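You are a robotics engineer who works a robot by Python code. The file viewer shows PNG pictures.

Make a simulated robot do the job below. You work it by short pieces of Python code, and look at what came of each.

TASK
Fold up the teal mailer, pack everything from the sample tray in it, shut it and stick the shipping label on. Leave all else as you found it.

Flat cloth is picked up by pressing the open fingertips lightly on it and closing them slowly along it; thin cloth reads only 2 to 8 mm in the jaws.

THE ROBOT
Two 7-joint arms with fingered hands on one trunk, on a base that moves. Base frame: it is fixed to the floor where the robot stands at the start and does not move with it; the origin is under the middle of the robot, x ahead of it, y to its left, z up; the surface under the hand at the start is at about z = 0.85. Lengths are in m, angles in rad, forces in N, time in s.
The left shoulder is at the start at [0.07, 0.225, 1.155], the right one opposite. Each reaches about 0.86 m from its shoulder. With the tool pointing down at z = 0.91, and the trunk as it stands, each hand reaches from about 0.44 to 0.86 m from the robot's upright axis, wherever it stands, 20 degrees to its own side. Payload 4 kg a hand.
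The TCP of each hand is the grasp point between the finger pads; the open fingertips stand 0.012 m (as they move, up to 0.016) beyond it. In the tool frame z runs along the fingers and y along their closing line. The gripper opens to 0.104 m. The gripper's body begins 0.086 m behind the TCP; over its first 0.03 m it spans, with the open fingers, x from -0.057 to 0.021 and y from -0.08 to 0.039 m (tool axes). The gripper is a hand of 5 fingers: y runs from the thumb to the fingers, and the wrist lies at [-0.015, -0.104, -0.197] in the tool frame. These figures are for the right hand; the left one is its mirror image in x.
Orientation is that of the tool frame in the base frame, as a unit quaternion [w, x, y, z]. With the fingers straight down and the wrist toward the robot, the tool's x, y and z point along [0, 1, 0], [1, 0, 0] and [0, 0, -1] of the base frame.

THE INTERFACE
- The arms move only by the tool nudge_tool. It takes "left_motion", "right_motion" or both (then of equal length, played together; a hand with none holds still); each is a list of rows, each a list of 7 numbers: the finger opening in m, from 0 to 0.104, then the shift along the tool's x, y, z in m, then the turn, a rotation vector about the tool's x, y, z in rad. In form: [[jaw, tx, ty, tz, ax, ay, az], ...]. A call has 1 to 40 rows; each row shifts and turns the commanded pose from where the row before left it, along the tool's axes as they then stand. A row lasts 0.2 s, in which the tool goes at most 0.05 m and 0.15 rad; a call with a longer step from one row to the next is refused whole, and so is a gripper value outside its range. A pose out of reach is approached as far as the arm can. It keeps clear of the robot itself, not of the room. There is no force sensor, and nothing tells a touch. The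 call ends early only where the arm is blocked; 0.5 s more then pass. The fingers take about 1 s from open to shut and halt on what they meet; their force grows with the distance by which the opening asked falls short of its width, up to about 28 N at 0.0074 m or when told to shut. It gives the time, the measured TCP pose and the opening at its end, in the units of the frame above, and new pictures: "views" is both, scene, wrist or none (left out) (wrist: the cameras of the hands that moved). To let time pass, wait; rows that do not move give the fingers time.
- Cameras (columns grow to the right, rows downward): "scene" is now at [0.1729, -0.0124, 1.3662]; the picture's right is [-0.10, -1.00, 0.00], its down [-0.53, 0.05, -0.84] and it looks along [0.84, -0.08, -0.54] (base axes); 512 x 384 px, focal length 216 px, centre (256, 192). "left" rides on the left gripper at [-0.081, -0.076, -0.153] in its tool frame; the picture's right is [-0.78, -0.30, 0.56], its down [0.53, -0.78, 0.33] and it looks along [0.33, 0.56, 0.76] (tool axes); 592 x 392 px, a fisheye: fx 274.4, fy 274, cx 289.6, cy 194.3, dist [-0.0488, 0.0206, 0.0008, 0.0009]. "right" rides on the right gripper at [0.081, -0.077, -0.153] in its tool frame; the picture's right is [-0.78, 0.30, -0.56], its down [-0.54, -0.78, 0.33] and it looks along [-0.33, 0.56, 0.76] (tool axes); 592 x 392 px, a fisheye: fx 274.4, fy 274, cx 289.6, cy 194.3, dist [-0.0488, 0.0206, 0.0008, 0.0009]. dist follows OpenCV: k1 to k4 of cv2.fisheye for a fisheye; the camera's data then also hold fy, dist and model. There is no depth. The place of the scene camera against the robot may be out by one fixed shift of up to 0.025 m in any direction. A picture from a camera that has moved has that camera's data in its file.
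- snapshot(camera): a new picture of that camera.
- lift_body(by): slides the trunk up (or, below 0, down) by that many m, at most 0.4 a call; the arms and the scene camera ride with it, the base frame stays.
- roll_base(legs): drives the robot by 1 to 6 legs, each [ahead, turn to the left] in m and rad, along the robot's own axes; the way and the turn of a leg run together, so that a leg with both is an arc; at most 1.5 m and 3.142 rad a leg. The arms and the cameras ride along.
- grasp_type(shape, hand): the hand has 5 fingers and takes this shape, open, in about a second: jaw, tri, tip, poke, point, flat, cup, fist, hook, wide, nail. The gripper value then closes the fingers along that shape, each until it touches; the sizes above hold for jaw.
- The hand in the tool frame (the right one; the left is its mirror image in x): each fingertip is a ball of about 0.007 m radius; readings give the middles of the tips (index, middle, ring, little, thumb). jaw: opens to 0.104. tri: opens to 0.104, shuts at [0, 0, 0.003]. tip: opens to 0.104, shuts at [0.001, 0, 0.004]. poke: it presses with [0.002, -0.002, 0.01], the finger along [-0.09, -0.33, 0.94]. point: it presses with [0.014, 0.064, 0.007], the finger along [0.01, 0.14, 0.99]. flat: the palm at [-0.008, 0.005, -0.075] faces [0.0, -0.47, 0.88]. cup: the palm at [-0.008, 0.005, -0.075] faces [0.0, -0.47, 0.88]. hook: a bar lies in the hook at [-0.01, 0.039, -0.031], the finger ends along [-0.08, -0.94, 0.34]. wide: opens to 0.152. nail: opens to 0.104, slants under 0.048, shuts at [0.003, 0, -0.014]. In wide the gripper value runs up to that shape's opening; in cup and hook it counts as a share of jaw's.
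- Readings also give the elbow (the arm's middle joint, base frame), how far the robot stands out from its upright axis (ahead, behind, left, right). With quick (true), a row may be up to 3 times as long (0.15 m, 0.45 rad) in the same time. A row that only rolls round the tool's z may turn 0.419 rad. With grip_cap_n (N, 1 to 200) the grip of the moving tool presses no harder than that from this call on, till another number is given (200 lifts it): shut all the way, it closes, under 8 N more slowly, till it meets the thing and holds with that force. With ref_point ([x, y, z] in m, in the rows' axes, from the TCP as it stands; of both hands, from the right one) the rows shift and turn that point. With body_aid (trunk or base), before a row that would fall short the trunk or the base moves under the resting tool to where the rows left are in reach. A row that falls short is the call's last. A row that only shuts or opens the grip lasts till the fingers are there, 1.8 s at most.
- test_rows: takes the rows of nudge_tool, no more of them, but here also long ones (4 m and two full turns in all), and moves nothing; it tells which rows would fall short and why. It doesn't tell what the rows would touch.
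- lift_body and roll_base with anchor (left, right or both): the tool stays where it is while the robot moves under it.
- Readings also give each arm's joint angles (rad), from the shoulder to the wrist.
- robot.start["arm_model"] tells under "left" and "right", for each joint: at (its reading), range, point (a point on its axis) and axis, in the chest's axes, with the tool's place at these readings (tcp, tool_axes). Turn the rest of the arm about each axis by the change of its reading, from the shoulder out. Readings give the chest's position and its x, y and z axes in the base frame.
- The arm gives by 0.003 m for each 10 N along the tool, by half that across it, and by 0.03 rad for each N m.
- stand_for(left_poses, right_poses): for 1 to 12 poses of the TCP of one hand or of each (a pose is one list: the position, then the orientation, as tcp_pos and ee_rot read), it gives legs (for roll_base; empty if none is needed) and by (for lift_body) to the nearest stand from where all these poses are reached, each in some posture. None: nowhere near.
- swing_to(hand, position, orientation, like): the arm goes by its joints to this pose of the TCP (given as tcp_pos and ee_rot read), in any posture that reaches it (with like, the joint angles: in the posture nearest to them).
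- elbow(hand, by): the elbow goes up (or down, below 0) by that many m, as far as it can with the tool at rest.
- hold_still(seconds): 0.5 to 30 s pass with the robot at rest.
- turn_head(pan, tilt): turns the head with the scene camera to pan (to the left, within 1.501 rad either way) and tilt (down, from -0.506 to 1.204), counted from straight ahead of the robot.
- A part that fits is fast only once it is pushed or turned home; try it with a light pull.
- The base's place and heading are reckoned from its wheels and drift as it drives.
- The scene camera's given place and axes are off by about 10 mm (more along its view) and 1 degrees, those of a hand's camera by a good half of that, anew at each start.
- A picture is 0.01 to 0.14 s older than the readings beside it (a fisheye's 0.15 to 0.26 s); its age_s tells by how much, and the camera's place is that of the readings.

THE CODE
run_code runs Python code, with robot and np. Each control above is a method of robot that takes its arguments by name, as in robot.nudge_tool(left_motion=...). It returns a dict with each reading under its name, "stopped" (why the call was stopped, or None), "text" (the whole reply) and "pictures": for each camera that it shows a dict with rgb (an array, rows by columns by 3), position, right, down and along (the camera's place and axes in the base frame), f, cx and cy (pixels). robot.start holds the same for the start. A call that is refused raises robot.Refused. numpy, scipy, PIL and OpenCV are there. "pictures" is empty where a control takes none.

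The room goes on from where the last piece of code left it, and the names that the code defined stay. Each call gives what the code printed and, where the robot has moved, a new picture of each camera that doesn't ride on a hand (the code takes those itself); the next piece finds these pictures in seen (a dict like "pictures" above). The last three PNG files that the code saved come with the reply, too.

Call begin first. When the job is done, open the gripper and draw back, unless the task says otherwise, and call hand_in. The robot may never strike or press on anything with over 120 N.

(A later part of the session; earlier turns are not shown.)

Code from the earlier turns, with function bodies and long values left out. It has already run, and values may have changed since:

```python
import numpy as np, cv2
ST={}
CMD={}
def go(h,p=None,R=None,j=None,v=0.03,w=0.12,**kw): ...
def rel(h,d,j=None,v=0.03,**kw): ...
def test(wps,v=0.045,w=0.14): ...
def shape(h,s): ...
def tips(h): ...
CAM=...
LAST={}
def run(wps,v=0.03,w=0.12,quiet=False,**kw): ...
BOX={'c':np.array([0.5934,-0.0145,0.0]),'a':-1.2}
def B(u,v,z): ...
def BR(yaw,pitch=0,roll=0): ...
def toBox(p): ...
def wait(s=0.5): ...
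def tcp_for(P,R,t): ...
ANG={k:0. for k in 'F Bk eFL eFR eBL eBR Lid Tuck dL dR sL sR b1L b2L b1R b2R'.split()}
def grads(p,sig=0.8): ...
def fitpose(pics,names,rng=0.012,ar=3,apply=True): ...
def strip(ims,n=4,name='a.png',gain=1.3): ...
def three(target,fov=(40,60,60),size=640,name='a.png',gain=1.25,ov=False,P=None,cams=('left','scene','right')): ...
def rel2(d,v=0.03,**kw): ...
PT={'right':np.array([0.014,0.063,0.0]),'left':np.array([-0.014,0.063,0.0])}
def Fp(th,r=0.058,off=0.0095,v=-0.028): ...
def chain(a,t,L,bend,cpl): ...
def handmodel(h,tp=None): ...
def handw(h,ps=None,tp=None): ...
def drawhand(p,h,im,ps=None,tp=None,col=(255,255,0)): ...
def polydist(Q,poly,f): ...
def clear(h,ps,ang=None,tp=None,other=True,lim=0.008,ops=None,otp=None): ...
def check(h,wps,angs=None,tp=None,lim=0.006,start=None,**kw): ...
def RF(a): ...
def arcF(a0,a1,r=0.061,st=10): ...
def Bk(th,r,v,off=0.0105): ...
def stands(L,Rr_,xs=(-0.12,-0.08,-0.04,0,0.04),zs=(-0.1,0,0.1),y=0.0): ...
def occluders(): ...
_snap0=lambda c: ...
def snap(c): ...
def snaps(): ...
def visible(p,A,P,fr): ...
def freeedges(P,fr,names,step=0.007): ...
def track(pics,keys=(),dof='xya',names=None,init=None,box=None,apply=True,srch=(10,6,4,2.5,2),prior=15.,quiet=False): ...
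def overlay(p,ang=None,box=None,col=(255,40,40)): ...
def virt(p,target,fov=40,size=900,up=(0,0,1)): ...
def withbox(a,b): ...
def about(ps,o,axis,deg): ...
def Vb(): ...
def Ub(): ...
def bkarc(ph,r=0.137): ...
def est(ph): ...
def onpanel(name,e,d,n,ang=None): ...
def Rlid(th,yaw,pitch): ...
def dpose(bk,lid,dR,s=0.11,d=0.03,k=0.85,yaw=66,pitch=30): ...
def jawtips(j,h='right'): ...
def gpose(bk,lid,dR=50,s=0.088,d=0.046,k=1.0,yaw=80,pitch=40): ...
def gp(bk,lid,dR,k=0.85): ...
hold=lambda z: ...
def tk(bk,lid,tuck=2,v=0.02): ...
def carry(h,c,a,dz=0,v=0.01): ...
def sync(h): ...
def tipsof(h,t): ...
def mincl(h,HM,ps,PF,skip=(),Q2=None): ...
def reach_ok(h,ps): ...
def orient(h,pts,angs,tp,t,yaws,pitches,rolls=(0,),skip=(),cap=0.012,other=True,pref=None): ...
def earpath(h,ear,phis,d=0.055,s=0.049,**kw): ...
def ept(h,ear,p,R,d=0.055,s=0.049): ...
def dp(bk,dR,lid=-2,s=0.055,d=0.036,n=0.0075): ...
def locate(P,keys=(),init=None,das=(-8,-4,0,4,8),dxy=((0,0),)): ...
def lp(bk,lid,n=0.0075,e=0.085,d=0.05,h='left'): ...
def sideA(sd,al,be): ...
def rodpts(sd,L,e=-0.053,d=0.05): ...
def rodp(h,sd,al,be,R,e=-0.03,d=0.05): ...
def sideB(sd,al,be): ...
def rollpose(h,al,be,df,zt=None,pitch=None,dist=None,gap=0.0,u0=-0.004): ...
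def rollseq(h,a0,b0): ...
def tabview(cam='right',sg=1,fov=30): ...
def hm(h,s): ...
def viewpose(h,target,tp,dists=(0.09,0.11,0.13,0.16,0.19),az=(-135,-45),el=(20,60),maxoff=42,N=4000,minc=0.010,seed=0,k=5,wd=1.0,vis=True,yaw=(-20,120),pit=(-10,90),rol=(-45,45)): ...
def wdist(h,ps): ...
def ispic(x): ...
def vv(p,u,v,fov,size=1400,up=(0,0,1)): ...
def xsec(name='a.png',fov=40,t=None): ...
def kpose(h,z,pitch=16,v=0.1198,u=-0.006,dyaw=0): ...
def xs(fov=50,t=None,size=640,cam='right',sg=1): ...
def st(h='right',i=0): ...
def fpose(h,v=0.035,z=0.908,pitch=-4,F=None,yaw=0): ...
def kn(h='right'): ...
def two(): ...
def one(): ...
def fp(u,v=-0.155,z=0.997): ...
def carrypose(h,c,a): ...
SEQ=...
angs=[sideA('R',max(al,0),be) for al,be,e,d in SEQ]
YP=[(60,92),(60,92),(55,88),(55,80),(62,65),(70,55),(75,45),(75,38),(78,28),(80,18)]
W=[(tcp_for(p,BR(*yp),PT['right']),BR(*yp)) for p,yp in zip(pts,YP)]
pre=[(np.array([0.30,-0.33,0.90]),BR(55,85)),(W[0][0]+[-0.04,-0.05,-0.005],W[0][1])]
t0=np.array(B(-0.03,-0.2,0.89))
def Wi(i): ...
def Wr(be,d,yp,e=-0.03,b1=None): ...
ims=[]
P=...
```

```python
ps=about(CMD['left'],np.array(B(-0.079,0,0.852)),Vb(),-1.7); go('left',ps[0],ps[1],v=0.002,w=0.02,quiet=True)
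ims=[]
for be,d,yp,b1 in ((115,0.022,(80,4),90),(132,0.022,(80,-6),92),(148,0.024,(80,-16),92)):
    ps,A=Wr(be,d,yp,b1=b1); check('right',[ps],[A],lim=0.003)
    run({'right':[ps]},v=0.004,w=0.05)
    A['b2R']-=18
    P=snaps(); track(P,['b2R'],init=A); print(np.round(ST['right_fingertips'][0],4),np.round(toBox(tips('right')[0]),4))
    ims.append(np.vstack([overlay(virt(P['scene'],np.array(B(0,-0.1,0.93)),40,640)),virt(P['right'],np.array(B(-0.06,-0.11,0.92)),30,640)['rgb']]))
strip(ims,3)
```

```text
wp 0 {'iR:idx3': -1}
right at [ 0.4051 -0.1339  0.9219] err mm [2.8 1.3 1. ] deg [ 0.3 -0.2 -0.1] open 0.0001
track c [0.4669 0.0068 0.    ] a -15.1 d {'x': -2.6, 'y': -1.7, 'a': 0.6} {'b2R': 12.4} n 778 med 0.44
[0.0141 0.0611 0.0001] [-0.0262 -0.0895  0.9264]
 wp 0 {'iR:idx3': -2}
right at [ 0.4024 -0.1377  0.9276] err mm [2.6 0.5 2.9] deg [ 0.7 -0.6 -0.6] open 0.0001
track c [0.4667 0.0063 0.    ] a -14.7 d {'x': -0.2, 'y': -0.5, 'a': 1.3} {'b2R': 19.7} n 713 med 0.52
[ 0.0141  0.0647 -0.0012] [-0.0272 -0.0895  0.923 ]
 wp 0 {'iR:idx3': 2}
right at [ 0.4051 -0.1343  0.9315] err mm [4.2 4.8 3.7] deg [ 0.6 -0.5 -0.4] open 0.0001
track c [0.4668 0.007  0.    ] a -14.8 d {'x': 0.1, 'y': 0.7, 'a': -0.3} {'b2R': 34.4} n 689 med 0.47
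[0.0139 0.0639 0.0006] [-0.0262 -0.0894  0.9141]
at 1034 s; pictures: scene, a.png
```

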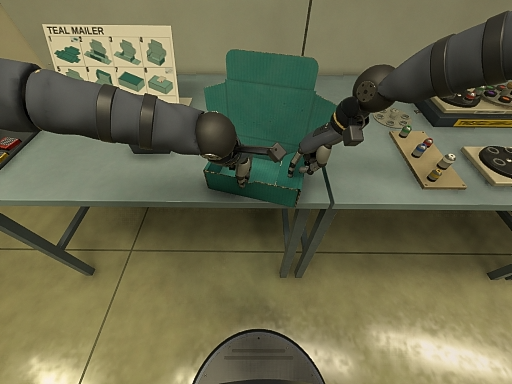

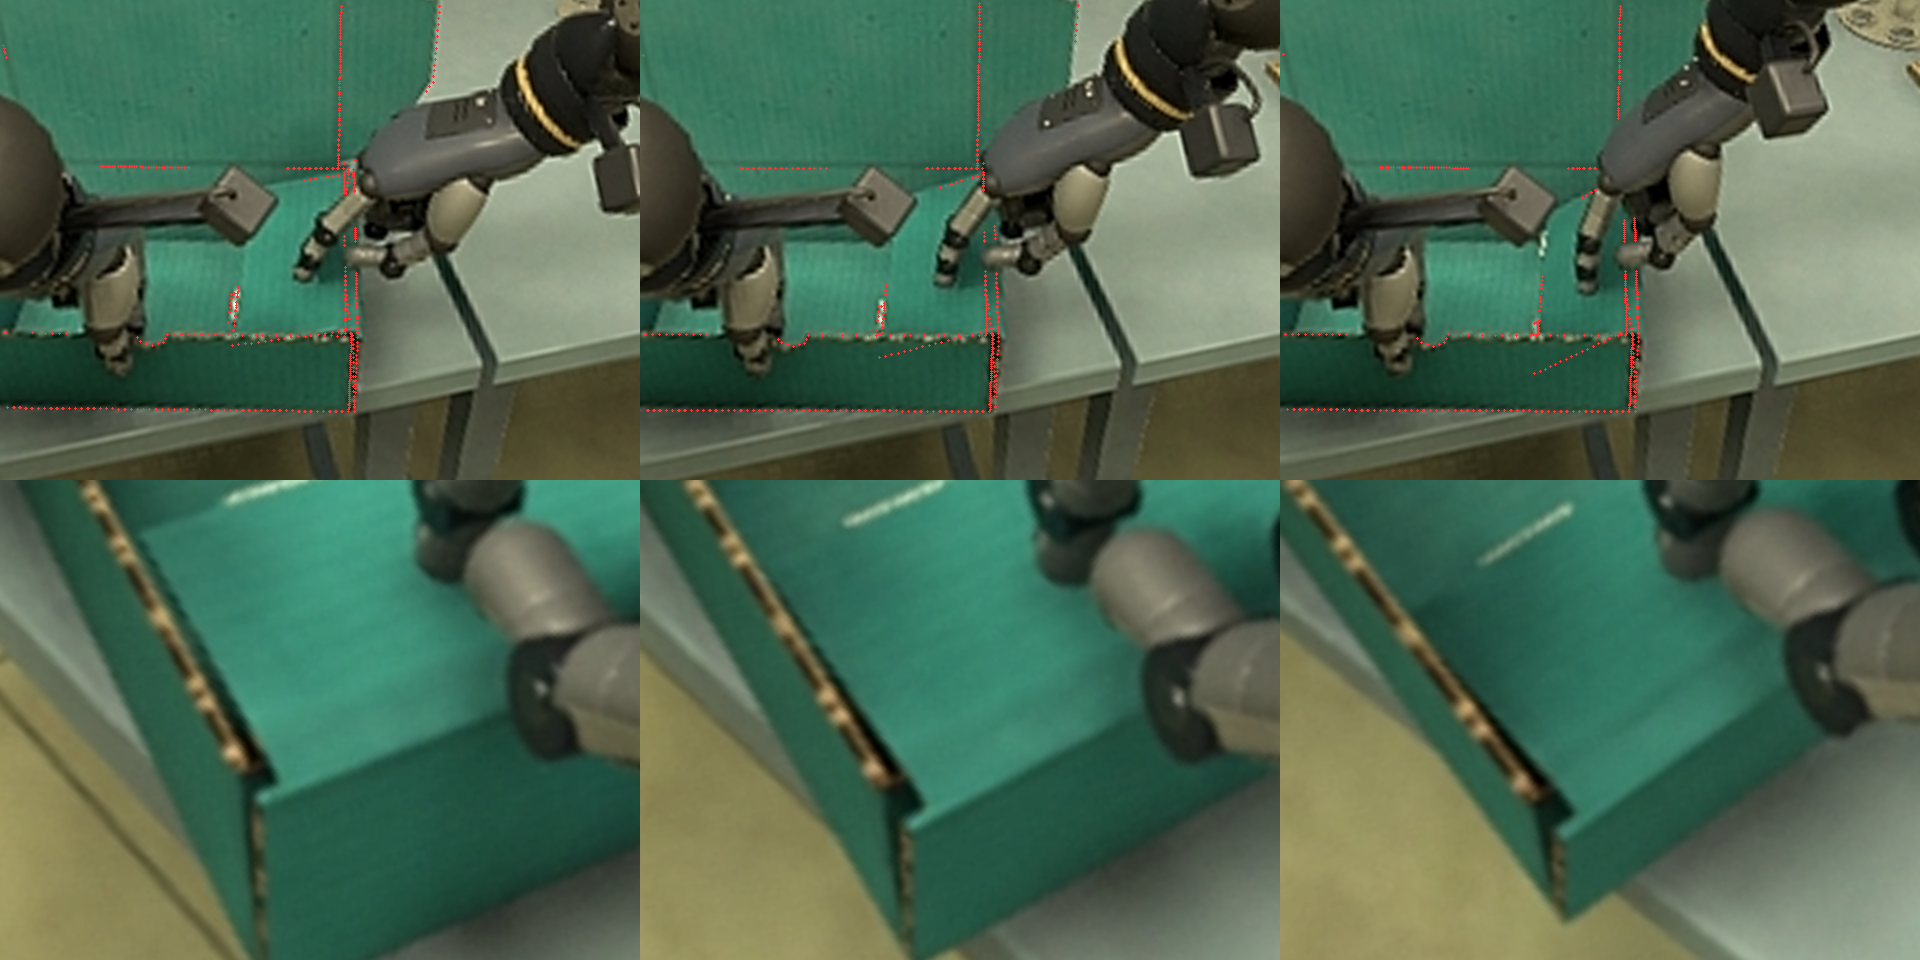

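```python
ps,A=Wr(100,0.028,(80,0),b1=85); run({'right':[ps]},v=0.006,w=0.06,quiet=True)
run({'right':[(CMD['right'][0]+[0,-0.01,0.04],None),(CMD['right'][0]+[-0.02,-0.07,0.09],BR(85,25))]},v=0.012)
shape('right','jaw')
P=snaps(); best=None
for al in (62,70,78):
    for be in (65,80,95):
        a,b=track(P,['sR','b2R'],init={'sR':al,'b1R':65,'b2R':be-65},apply=False,quiet=True,dof='xy')
        if best is None or LAST['inl']>best[0]: best=(LAST['inl'],a,b)
track(P,['sR','b2R','F'],init=best[1])
P=three(np.array(B(-0.02,-0.11,0.92)),fov=(35,60,45),ov=True,P=P)
```

```text
right at [ 0.3823 -0.2005  1.0202] err mm [ 0.3  1.8 -0.9] deg [ 0.  -0.  -0.1] open 0.0961
track c [0.4667 0.0093 0.    ] a -15.2 d {'x': -0.1, 'y': 2.2, 'a': -1.4} {'sR': 67.4, 'b2R': 14.6, 'F': 92.1} n 834 med 0.46
at 1039 s; pictures: scene, a.png
```

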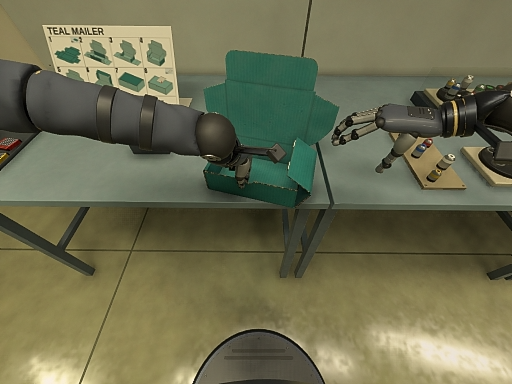

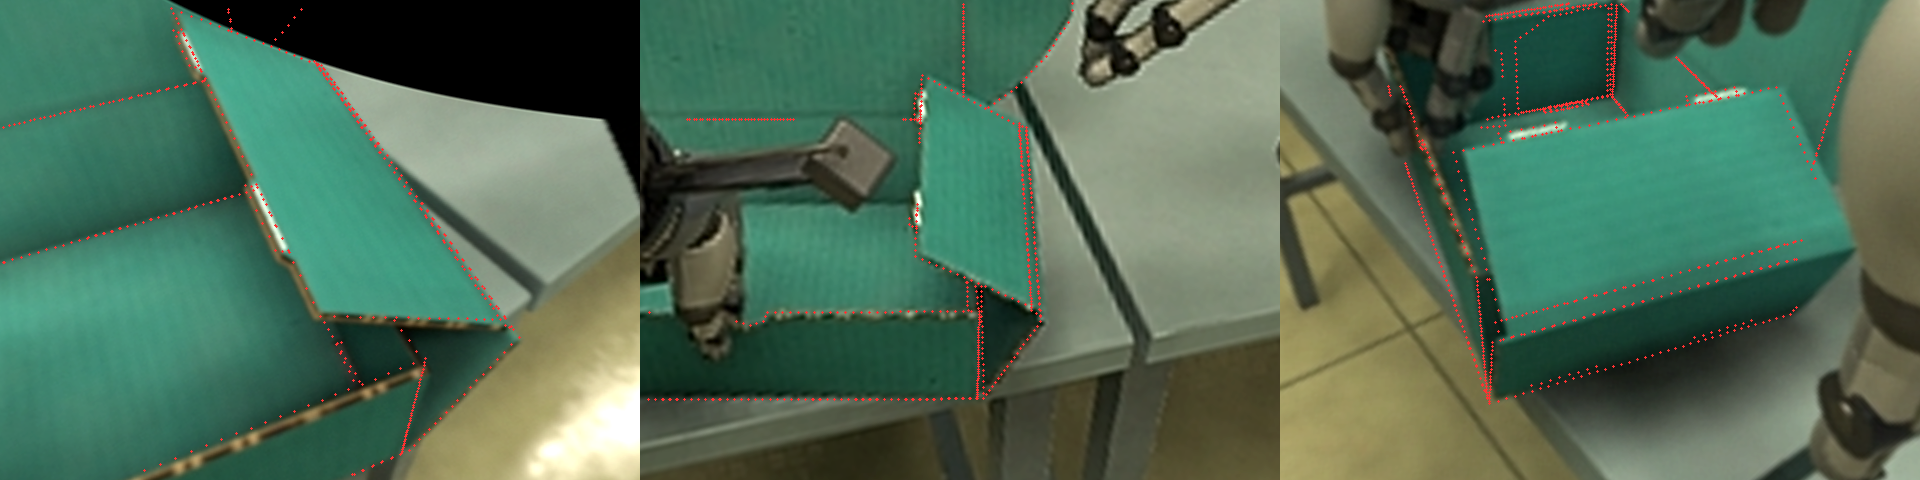

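```python
ps=about(CMD['left'],np.array(B(-0.079,0,0.852)),Vb(),-1.2); go('left',ps[0],ps[1],v=0.002,w=0.02,quiet=True)
h='right'
SQ=[rollpose(h,62,80,0.045,pitch=56,dist=0.092,gap=0.016),rollpose(h,67,80,0.045,zt=0.052),rollpose(h,80,80,0.045,zt=0.052),rollpose(h,91,84,0.045,zt=0.052),rollpose(h,91,100,0.045,zt=0.052),rollpose(h,90,118,0.045,zt=0.05),rollpose(h,90,137,0.045,zt=0.046),rollpose(h,90,153,0.045,zt=0.041),rollpose(h,90,167,0.043,zt=0.036),rollpose(h,90,179,0.042,zt=0.033)]
for s in SQ:
    print(np.round(toBox(s[0][0]),3),round(s[0][2],3),round(s[2]),wdist(h,s[0])[0],clear(h,s[0][:2],s[1],tp=jawtips(s[0][2],h),lim=0.004))
pre=(SQ[0][0][0]+[0,-0.03,0.035],SQ[0][0][1],0.085)
check(h,[pre,SQ[0][0]],tp=jawtips(0.085,h))
print(test({h:[pre]+[s[0] for s in SQ]}).split('\n')[0][:200])
```

```text
[-0.004 -0.162  0.934] 0.077 56 0.485 []
[-0.004 -0.136  0.928] 0.058 58 0.49 [('sR', 'th3', 0), ('iR', 'idx3', 0), ('iR', 'mid3', -1), ('iR', 'ring3', 3)]
[-0.004 -0.119  0.929] 0.058 45 0.471 [('sR', 'th3', 0), ('iR', 'idx3', 0), ('iR', 'mid3', -1), ('iR', 'ring3', 3)]
[-0.004 -0.103  0.925] 0.057 31 0.461 [('sR', 'th3', 0), ('iR', 'idx3', 0), ('iR', 'mid3', -1), ('iR', 'ring3', 2)]
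[-0.004 -0.101  0.918] 0.053 20 0.459 [('sR', 'th3', 0), ('iR', 'idx3', 0), ('iR', 'mid3', -1), ('iR', 'ring3', 2)]
[-0.004 -0.103  0.911] 0.048 11 0.462 [('sR', 'th3', 0), ('iR', 'idx3', 0), ('iR', 'mid3', -1), ('iR', 'ring3', 2)]
[-0.004 -0.106  0.902] 0.04 2 0.467 [('sR', 'th3', 0), ('iR', 'idx3', -1), ('iR', 'mid3', -1), ('iR', 'ring3', 2)]
[-0.004 -0.11   0.895] 0.032 -3 0.471 [('sR', 'th3', 0), ('iR', 'idx3', -1), ('iR', 'mid3', -1), ('iR', 'ring3', 2)]
[-0.004 -0.115  0.89 ] 0.022 -2 0.469 [('sR', 'th3', 0), ('iR', 'idx3', -1), ('iR', 'mid3', -1), ('iR', 'ring3', 1)]
[-0.004 -0.119  0.888] 0.013 -1 0.467 [('eFR', 'idx3', 1), ('eBR', 'mid3', 1), ('eBR', 'ring3', 3), ('sR', 'th3', 0), ('iR', 'idx3', 0), ('iR', 'mid3', -1), ('iR', 'ring3', 1), ('iR', 'lit3', 2)]
every row is in reach
at 1043 s; pictures: scene
```

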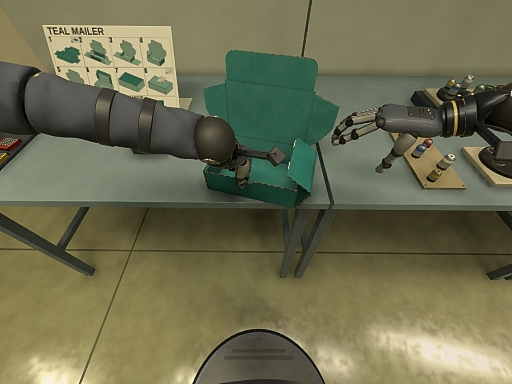

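```python
run({h:[pre]},v=0.02,grip_cap_n=28); run({h:[SQ[0][0]]},v=0.01)
def tw(): return np.vstack([virt(snap('left'),np.array(B(-0.03,-0.105,0.895)),50,480)['rgb'],virt(snap('right'),np.array(B(-0.065,-0.118,0.92)),30,480)['rgb']])
ims=[tw()]
for a,b in ((1,4),(4,6),(6,7)):
    run({h:[s[0] for s in SQ[a:b]]},v=0.005,w=0.05); ims.append(tw())
strip(ims,4,gain=1.4)
```

```text
right at [ 0.4221 -0.1731  0.9697] err mm [1.7 2.5 0.7] deg [ 0.1 -0.2 -0.2] open 0.0854
right at [ 0.4202 -0.1449  0.9348] err mm [-0.2  0.6  0.8] deg [ 0.  -0.2 -0.2] open 0.0756
right at [ 0.4358 -0.0861  0.9255] err mm [0.  3.1 0.2] deg [ 0.   0.  -0.1] open 0.0475
right at [ 0.4369 -0.0875  0.9126] err mm [1.1 1.6 1.8] deg [-0.2 -0.3 -0.1] open 0.0409
right at [ 0.4373 -0.0902  0.9024] err mm [2.3 1.6 0.4] deg [ 0.2 -0.  -0.1] open 0.0399
at 1055 s; pictures: scene, a.png
```

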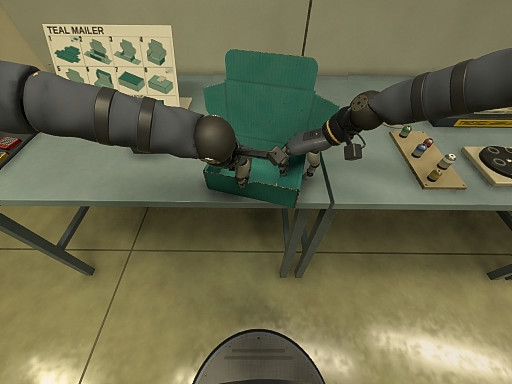

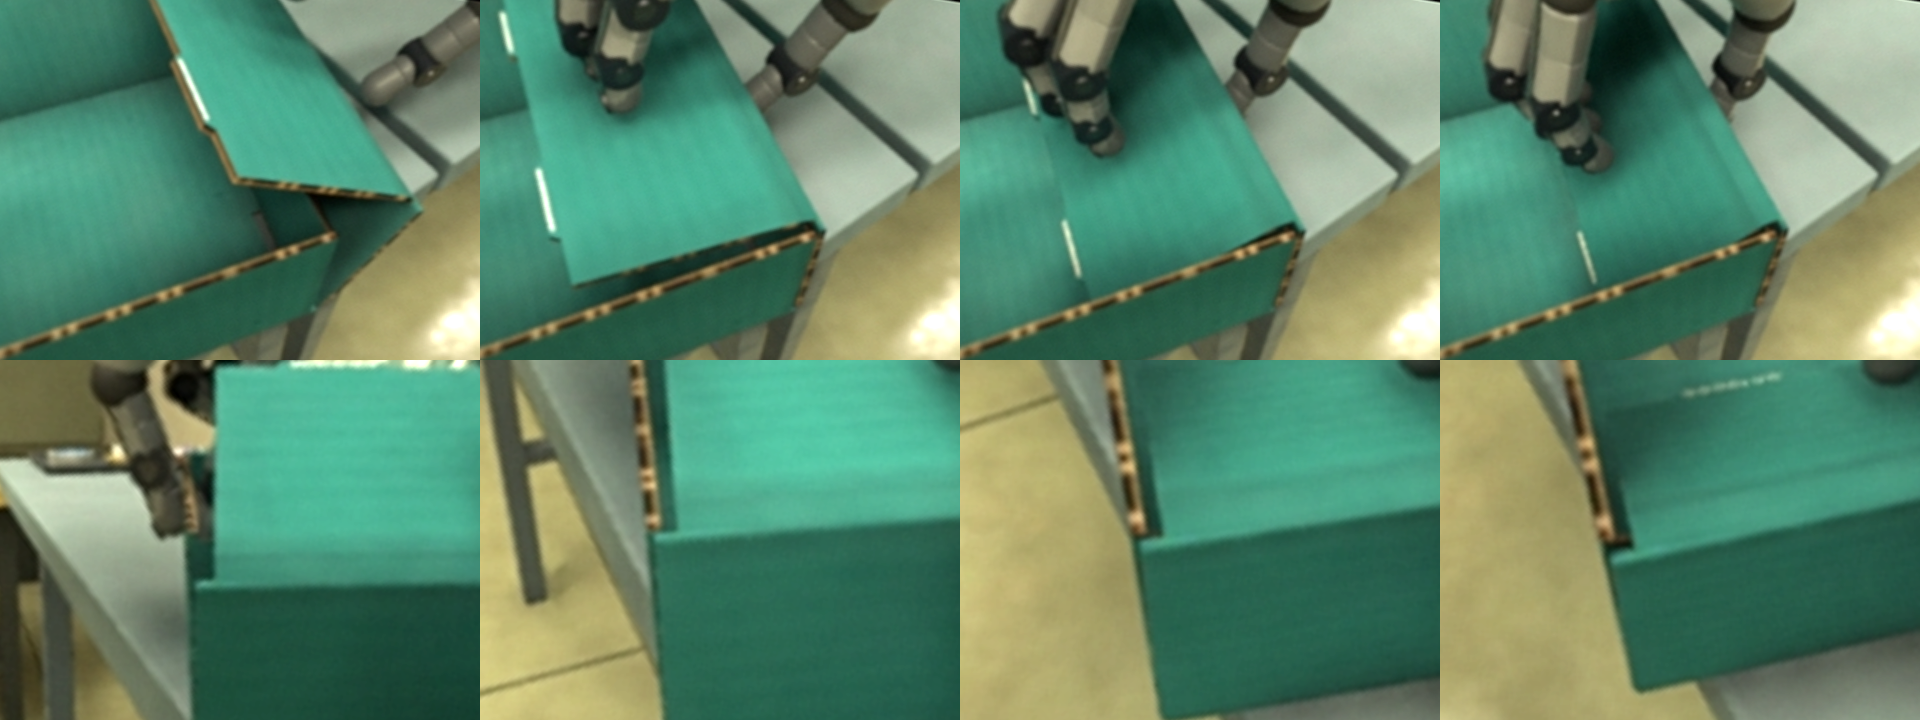

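```python
ims=[]
for a,b in ((7,8),(8,9),(9,10)):
    run({h:[s[0] for s in SQ[a:b]]},v=0.004,w=0.05); ims.append(tw()); print(np.round([toBox(t)[1] for t in tips(h)],4))
go(h,j=0.0); wait(0.8); print(np.round([toBox(t)[1] for t in tips(h)],4)); ims.append(tw())
strip(ims,4,gain=1.5)
```

```text
right at [ 0.4356 -0.0943  0.8958] err mm [1.6 1.4 1. ] deg [ 0.  -0.4 -0.1] open 0.0353
[-0.0854 -0.0841 -0.0863 -0.0842 -0.1293]
right at [ 0.4326 -0.0984  0.8912] err mm [-0.   2.2  0.9] deg [-0.2 -0.2 -0.1] open 0.0254
[-0.0954 -0.0935 -0.0954 -0.0943 -0.1279]
right at [ 0.4325 -0.1001  0.891 ] err mm [1.  4.7 3.3] deg [ 0.1 -0.1  0.1] open 0.021
[-0.0971 -0.0951 -0.0973 -0.0994 -0.1267]
right at [ 0.4327 -0.1     0.8911] err mm [1.2 4.8 3.4] deg [ 0.1 -0.1  0.1] open 0.0193
[-0.0982 -0.0957 -0.0975 -0.0996 -0.1281]
at 1059 s; pictures: scene, a.png
```

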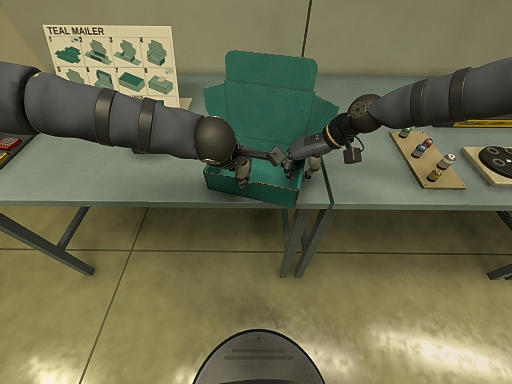

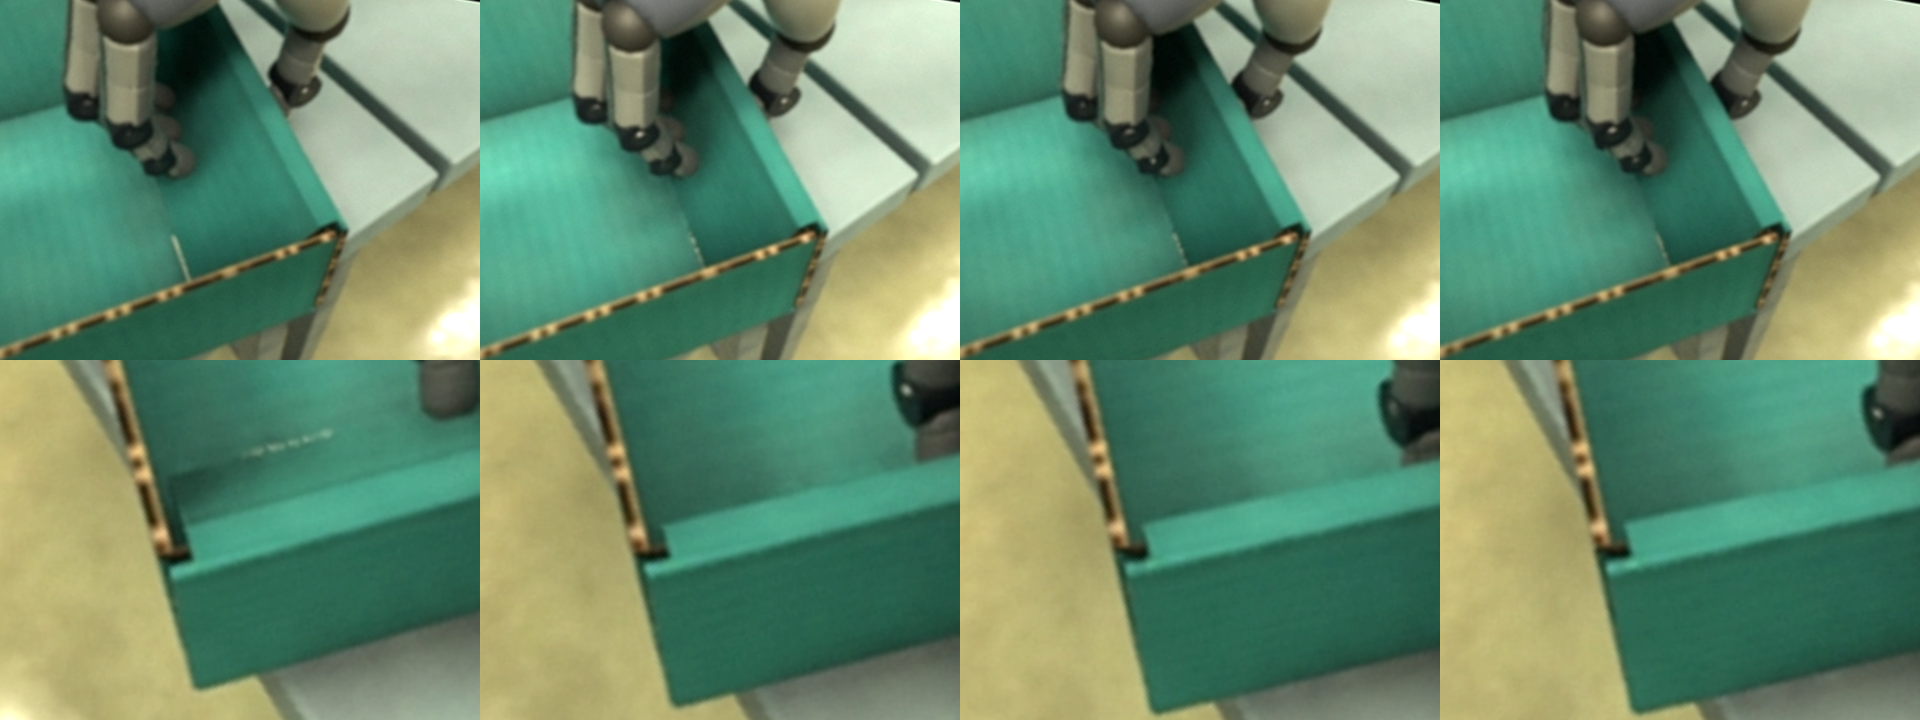

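```python
go(h,j=0.034,quiet=True)
p,R=kpose('right',0.866,-2,v=0.1125,u=-0.004)
go(h,p,R,v=0.004); ims=[tw()]
go(h,j=0.0,grip_cap_n=200); wait(0.5); print(np.round([toBox(t) for t in tips(h)],4)); ims.append(tw())
p,R=kpose('right',0.869,-2,v=0.117,u=-0.004); go(h,p,R,v=0.001); print(np.round([toBox(t)[1] for t in tips(h)],4)); ims.append(tw())
p,R=kpose('right',0.872,-2,v=0.1195,u=-0.004); go(h,p,R,v=0.001); print(np.round([toBox(t)[1] for t in tips(h)],4)); ims.append(tw())
strip(ims,4,gain=1.5)
```

```text
right at [ 0.4351 -0.0959  0.8682] err mm [ 1.7  2.3 -0.8] deg [ 0.2 -0.2  0.1] open 0.0359
right at [ 0.4335 -0.097   0.8686] err mm [ 0.2  1.1 -0.4] deg [ 0.1 -0.2  0. ] open 0.0283
[[-0.008  -0.0971  0.8632]
 [ 0.0077 -0.0957  0.8643]
 [ 0.0249 -0.0955  0.8674]
 [ 0.0401 -0.0947  0.878 ]
 [-0.0033 -0.1214  0.8659]]
right at [ 0.4317 -0.1013  0.8692] err mm [-0.5  1.2 -2.8] deg [-0.  -0.3  0. ] open 0.0117
[-0.1049 -0.1034 -0.103  -0.1017 -0.1231]
right at [ 0.4316 -0.1032  0.872 ] err mm [ 0.1  1.7 -3. ] deg [ 0.1 -0.3  0.1] open 0.0112
[-0.1062 -0.1053 -0.1049 -0.1035 -0.1251]
at 1067 s; pictures: scene, a.png
```

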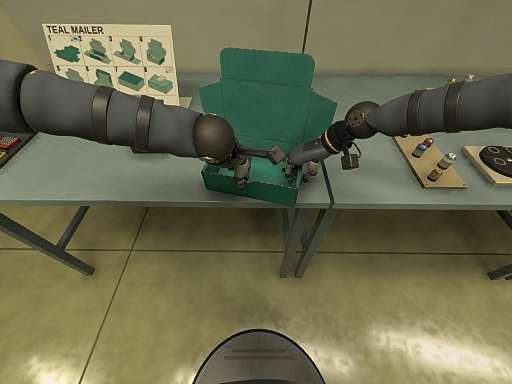

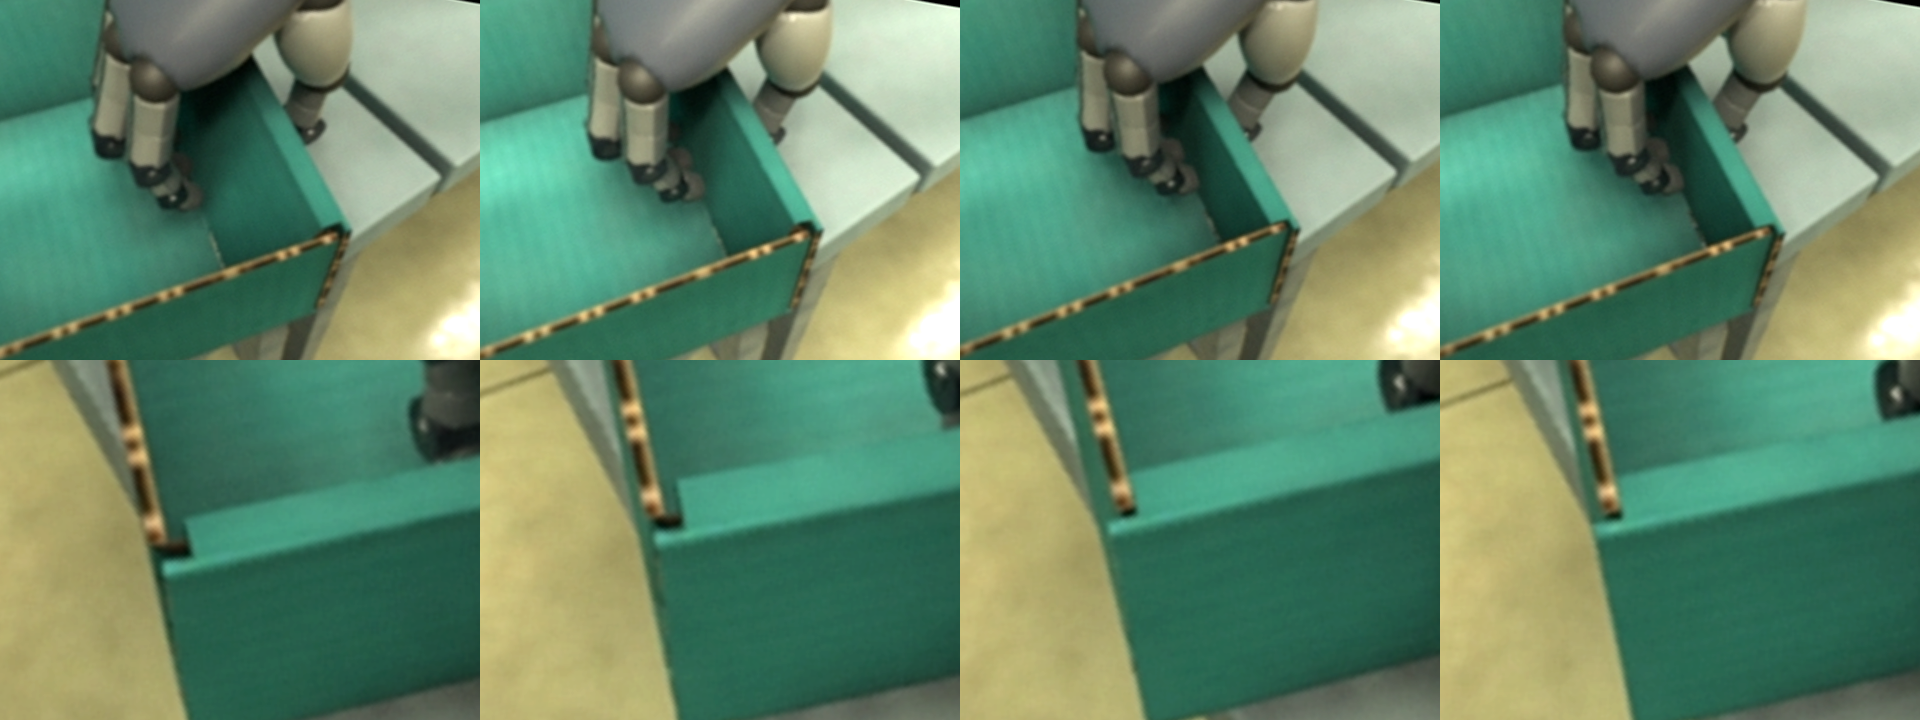

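```python
def tz(): return np.vstack([virt(snap('left'),np.array(B(-0.03,-0.11,0.875)),30,480)['rgb'],virt(snap('right'),np.array(B(-0.065,-0.118,0.92)),24,480)['rgb']])
ims=[tz()]
rel(h,[0,0,-0.005],v=0.001); ims.append(tz())
go(h,j=0.012,quiet=True,grip_cap_n=28); wait(0.5); ims.append(tz())
go(h,j=0.04,quiet=True); wait(0.5); ims.append(tz())
strip(ims,4,gain=1.7)
```

```text
right at [ 0.433  -0.103   0.8696] err mm [ 1.4  1.9 -0.4] deg [ 0.1 -0.2  0.1] open 0.0107
at 1072 s; pictures: scene, a.png
```

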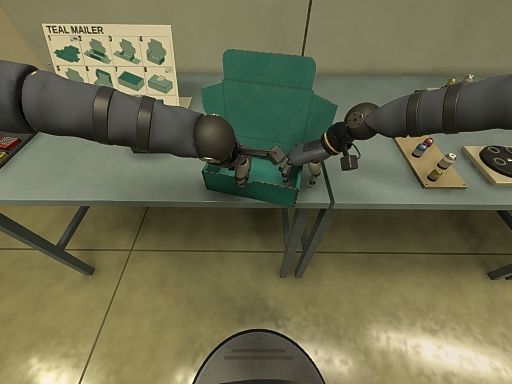

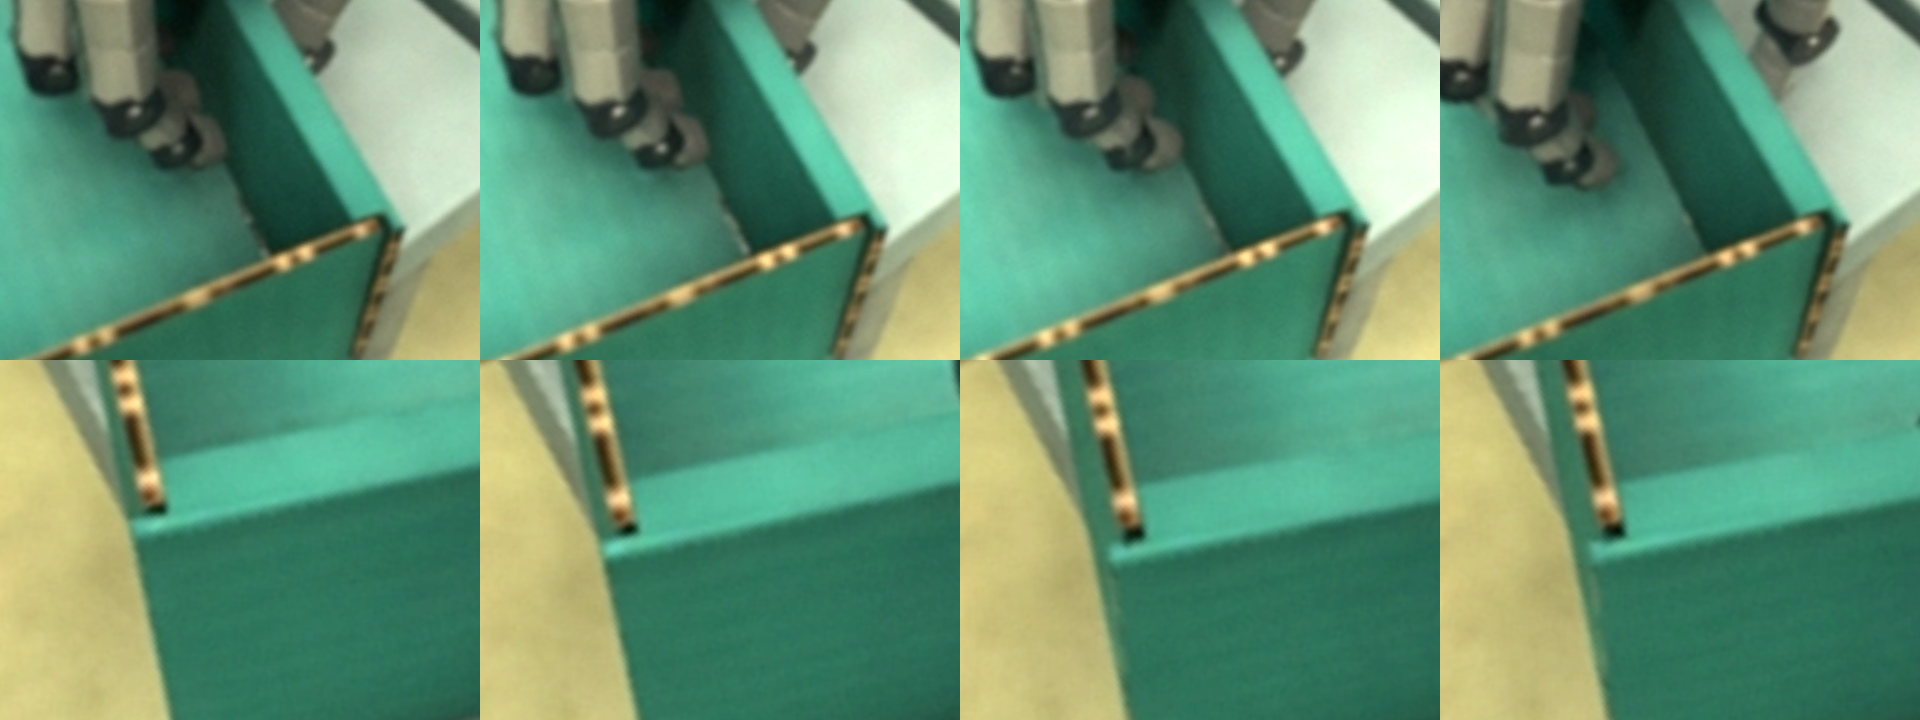

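```python
rel('right',[0,0,0.09],v=0.015,quiet=True); go('right',np.array([0.40,-0.28,1.03]),BR(70,20),v=0.025)
ANG.update(sR=90,b1R=90,b2R=90)
P=snaps(); locate(P,['F','Bk','Lid'],das=(-2,0,2))
rel('left',[0,0,0.004],v=0.003,quiet=True)
cT=np.array([0.495,0.01,0]); aT=0
ps=carrypose('left',cT,aT); print(test({'left':[ps]}).split('\n')[0][:200])
go('left',ps[0],ps[1],v=0.008,w=0.03); BOX.update(c=cT,a=aT)
go('left',j=0.035,quiet=True); rel('left',[0,0,0.06],v=0.015,quiet=True)
P=snaps(); locate(P,['F','Bk','Lid','sL','sR'],das=(-3,0,3))
P=three(np.array(B(0,0,0.9)),fov=(50,80,60),ov=False,P=P)
```

```text
right at [ 0.4005 -0.2774  1.0307] err mm [0.5 2.6 0.7] deg [ 0.1 -0.2 -0.3] open 0.0378
track c [0.469  0.0099 0.    ] a -14.3 d {'x': 4.4, 'y': -1.1, 'a': -1.4} {'F': 88.5, 'Bk': 90.5, 'Lid': -5.8} n 1000 med 0.57
every row is in reach
left at [0.4157 0.03   0.9098] err mm [-2.  -0.   0.3] deg [ 0.  -0.3 -0.1] open 0.0
track c [0.4943 0.0146 0.    ] a 7.6 d {'x': -0.3, 'y': -0.1, 'a': 0.1} {'F': 88.9, 'Bk': 92.9, 'Lid': -9.8, 'sL': 90.4, 'sR': 90.3} n 974 med 0.40
at 1082 s; pictures: scene, a.png
```

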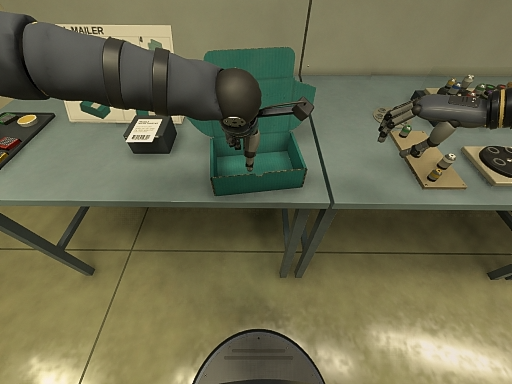

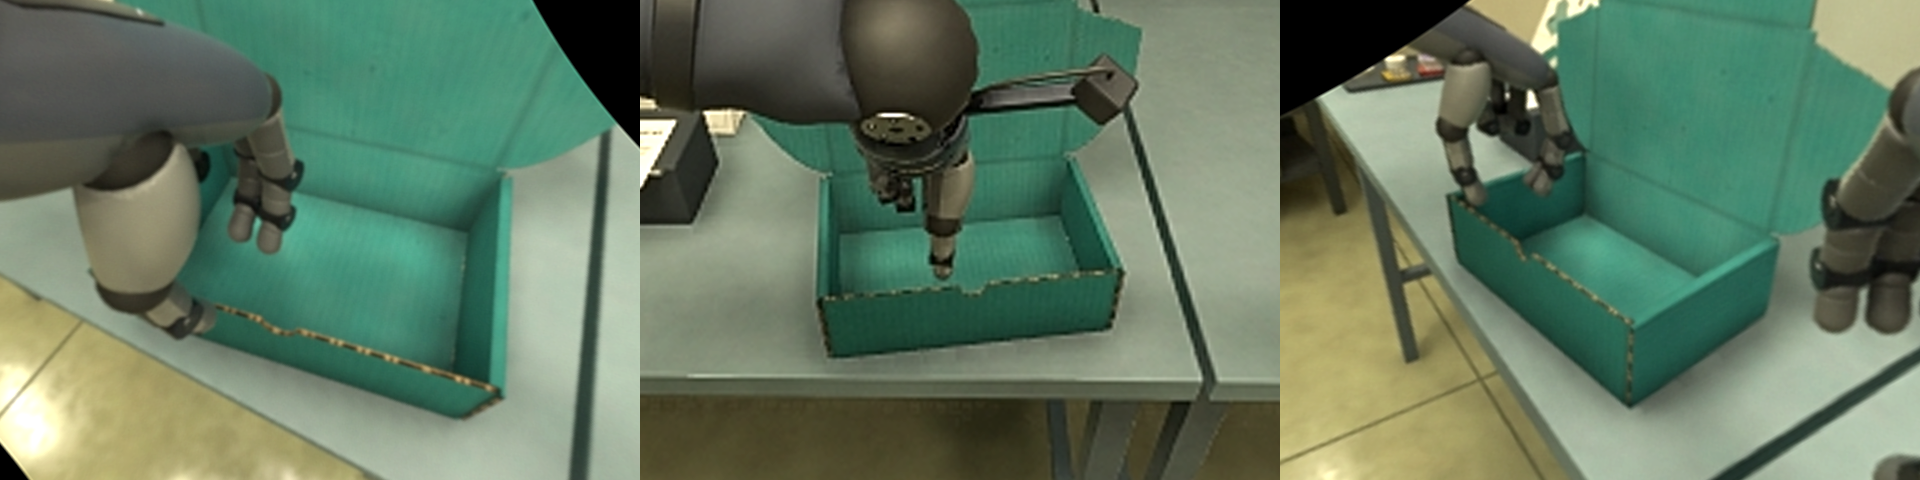

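```python
rel('left',[-0.03,0,0.03],v=0.02,quiet=True); shape('left','fist')
R=BR(-8,68,15); c=np.array(B(-0.074-0.08,-0.119,0.932)); pv=c-R@CAM['left'][0]
w=[(pv+[-0.05,0.0,0.04],R),(pv,R)]
check('left',w,lim=0.01); print(test({'left':w}).split('\n')[0][:200])
run({'left':w[:1]},v=0.025); run({'left':w[1:]},v=0.012)
a=virt(snap('left'),np.array(B(-0.076,-0.119,0.918)),20,800)['rgb']
b=virt(snap('scene'),np.array(B(0,0,0.9)),40,800)['rgb']
strip([a,b],2,gain=1.5)
```

```text
every row is in reach
left at [ 0.4542 -0.0075  0.996 ] err mm [-0.1 -0.6  1. ] deg [-0.1  0.1  0. ] open 0.0
left at [ 0.5043 -0.008   0.9555] err mm [-0.  -1.2  0.5] deg [-0.2  0.1 -0. ] open 0.0
at 1090 s; pictures: scene, a.png
```

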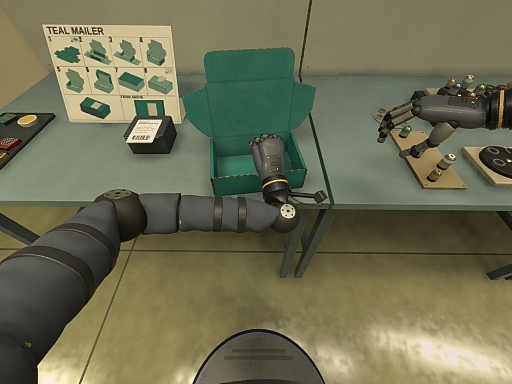

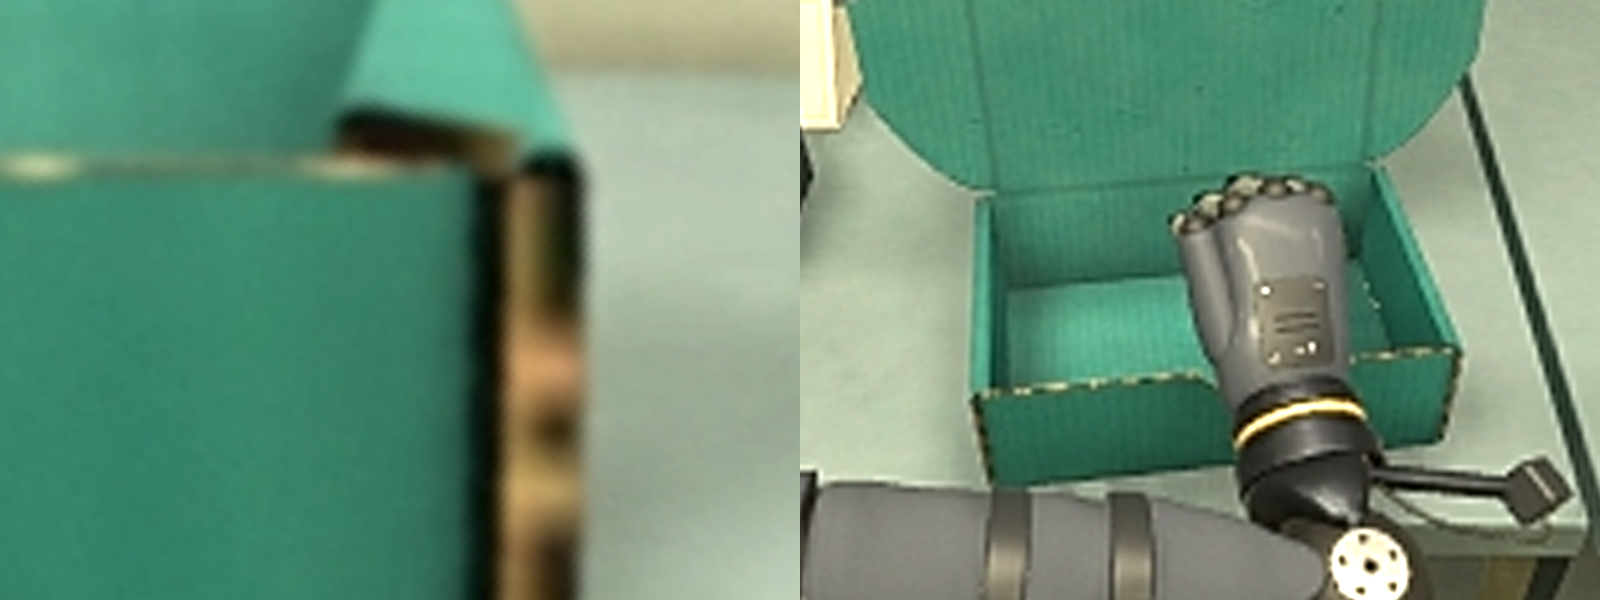

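```python
P=snaps(); track(P,['F','Bk','Lid'])
rel('left',[-0.05,0.02,0.06],v=0.02,quiet=True)
p,R=kpose('right',0.876,-2,v=0.1195,u=0.0,dyaw=6)
w=[(p+[0,0,0.085],R,0.045),(p,R,0.045)]
check('right',w,tp=jawtips(0.045,'right')); print(test({'right':w}).split('\n')[0][:200])
run({'right':w[:1]},v=0.025); run({'right':w[1:]},v=0.012)
ims=[virt(snap('right'),np.array(B(-0.065,-0.118,0.92)),26,640)['rgb']]
go('right',j=0.007,quiet=True); wait(0.8); print(np.round([toBox(t)[1] for t in tips('right')],4))
P=snaps(); track(P,['F','Bk','Lid'])
ims+=[virt(P['right'],np.array(B(-0.065,-0.118,0.92)),26,640)['rgb'],overlay(virt(P['left'],np.array(B(-0.05,-0.11,0.90)),45,640))]
strip(ims,3,gain=1.5)
```

```text
track c [0.4951 0.0137 0.    ] a 8.0 d {'x': 0.8, 'y': -1.0, 'a': 1.3} {'F': 86.5, 'Bk': 95.8, 'Lid': -14.1} n 882 med 0.39
every row is in reach
right at [ 0.5115 -0.1015  0.9643] err mm [-0.2  3.   0.3] deg [ 0.1  0.1 -0.1] open 0.0433
right at [ 0.5108 -0.1037  0.8794] err mm [-0.9  0.9  0.4] deg [ 0.1  0.1 -0.1] open 0.0433
[-0.1082 -0.1066 -0.108  -0.1061 -0.1286]
track c [0.495  0.0143 0.    ] a 7.5 d {'x': -0.2, 'y': 0.7, 'a': -1.5} {'F': 94.2, 'Bk': 92.7, 'Lid': -9.6} n 892 med 0.44
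at 1098 s; pictures: scene, a.png
```

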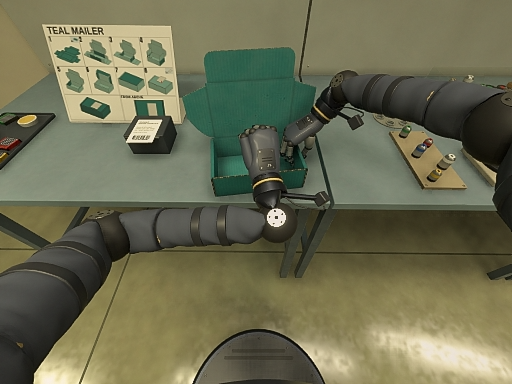

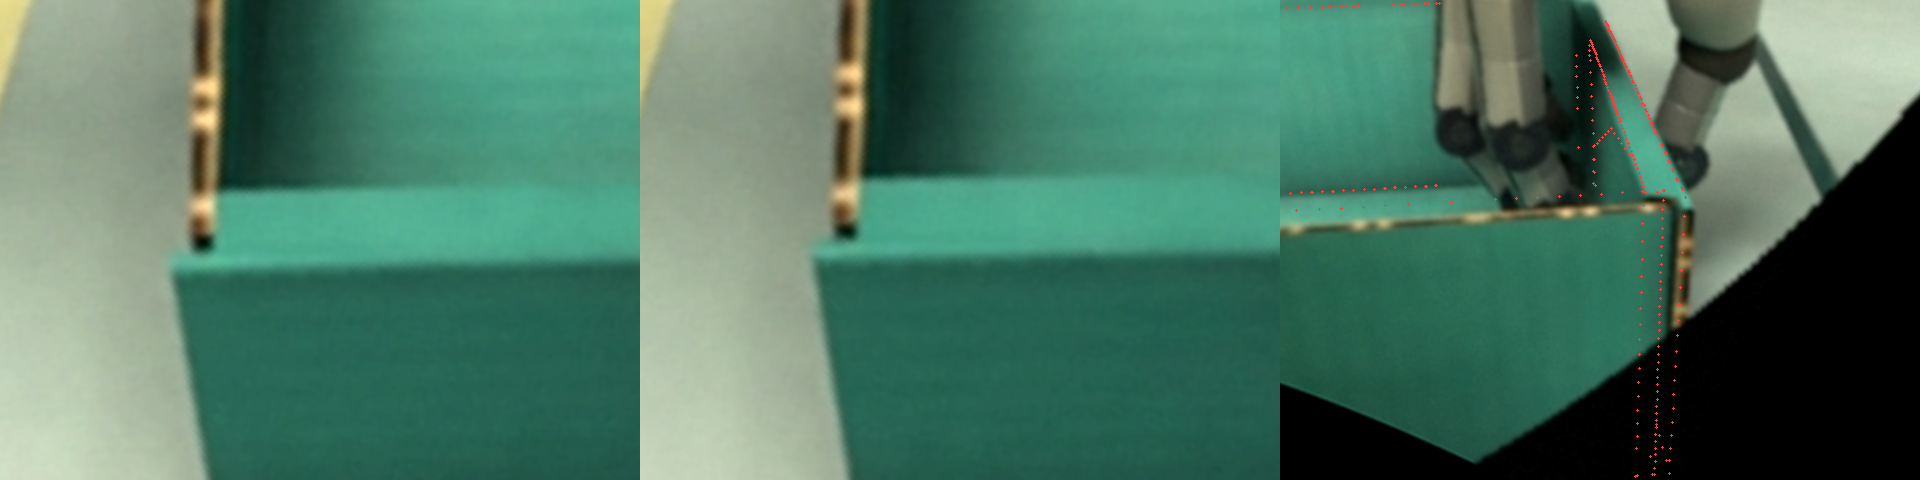

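```python
ANG.update(Bk=90,Lid=-6.5)
shape('left','tri'); go('left',j=0.04,quiet=True)
pf,Rf=fpose('left',v=-0.02,z=0.906,pitch=-4)
w=[(pf+[0,0.0,0.07],BR(0,30)),(pf+[0,0,0.04],Rf),(pf,Rf)]
check('left',w,lim=0.006); print(test({'left':w}).split('\n')[0][:200])
run({'left':w[:2]},v=0.02); run({'left':w[2:]},v=0.012)
go('left',j=0.0,grip_cap_n=22,quiet=True); rel('left',[0,0,-0.004],v=0.003,quiet=True)
ims=[virt(snap('right'),np.array(B(-0.065,-0.118,0.92)),26,480)['rgb']]
for k in range(2):
    ps=about(CMD['left'],np.array(B(-0.079,0,0.852)),Vb(),-2.7); go('left',ps[0],ps[1],v=0.002,w=0.02)
    ims.append(virt(snap('right'),np.array(B(-0.065,-0.118,0.92)),26,480)['rgb'])
ims.append(virt(snap('left'),np.array(B(-0.04,-0.112,0.89)),35,480)['rgb'])
strip(ims,4,gain=1.5)
```

```text
every row is in reach
left at [ 0.4233 -0.0161  0.9502] err mm [-0.2 -0.9  0.2] deg [-0.1  0.  -0.2] open 0.0398
left at [ 0.4223 -0.0152  0.9103] err mm [-1.2  0.1  0.3] deg [ 0.   0.1 -0.2] open 0.0398
left at [ 0.4215 -0.0159  0.9087] err mm [ 0.6 -0.3  2.6] deg [-0.1 -0.1 -0.2] open 0.0007
left at [ 0.4192 -0.0161  0.9081] err mm [ 0.8 -0.1  1.9] deg [-0.3 -0.4 -0.2] open 0.0007
at 1110 s; pictures: scene, a.png
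```

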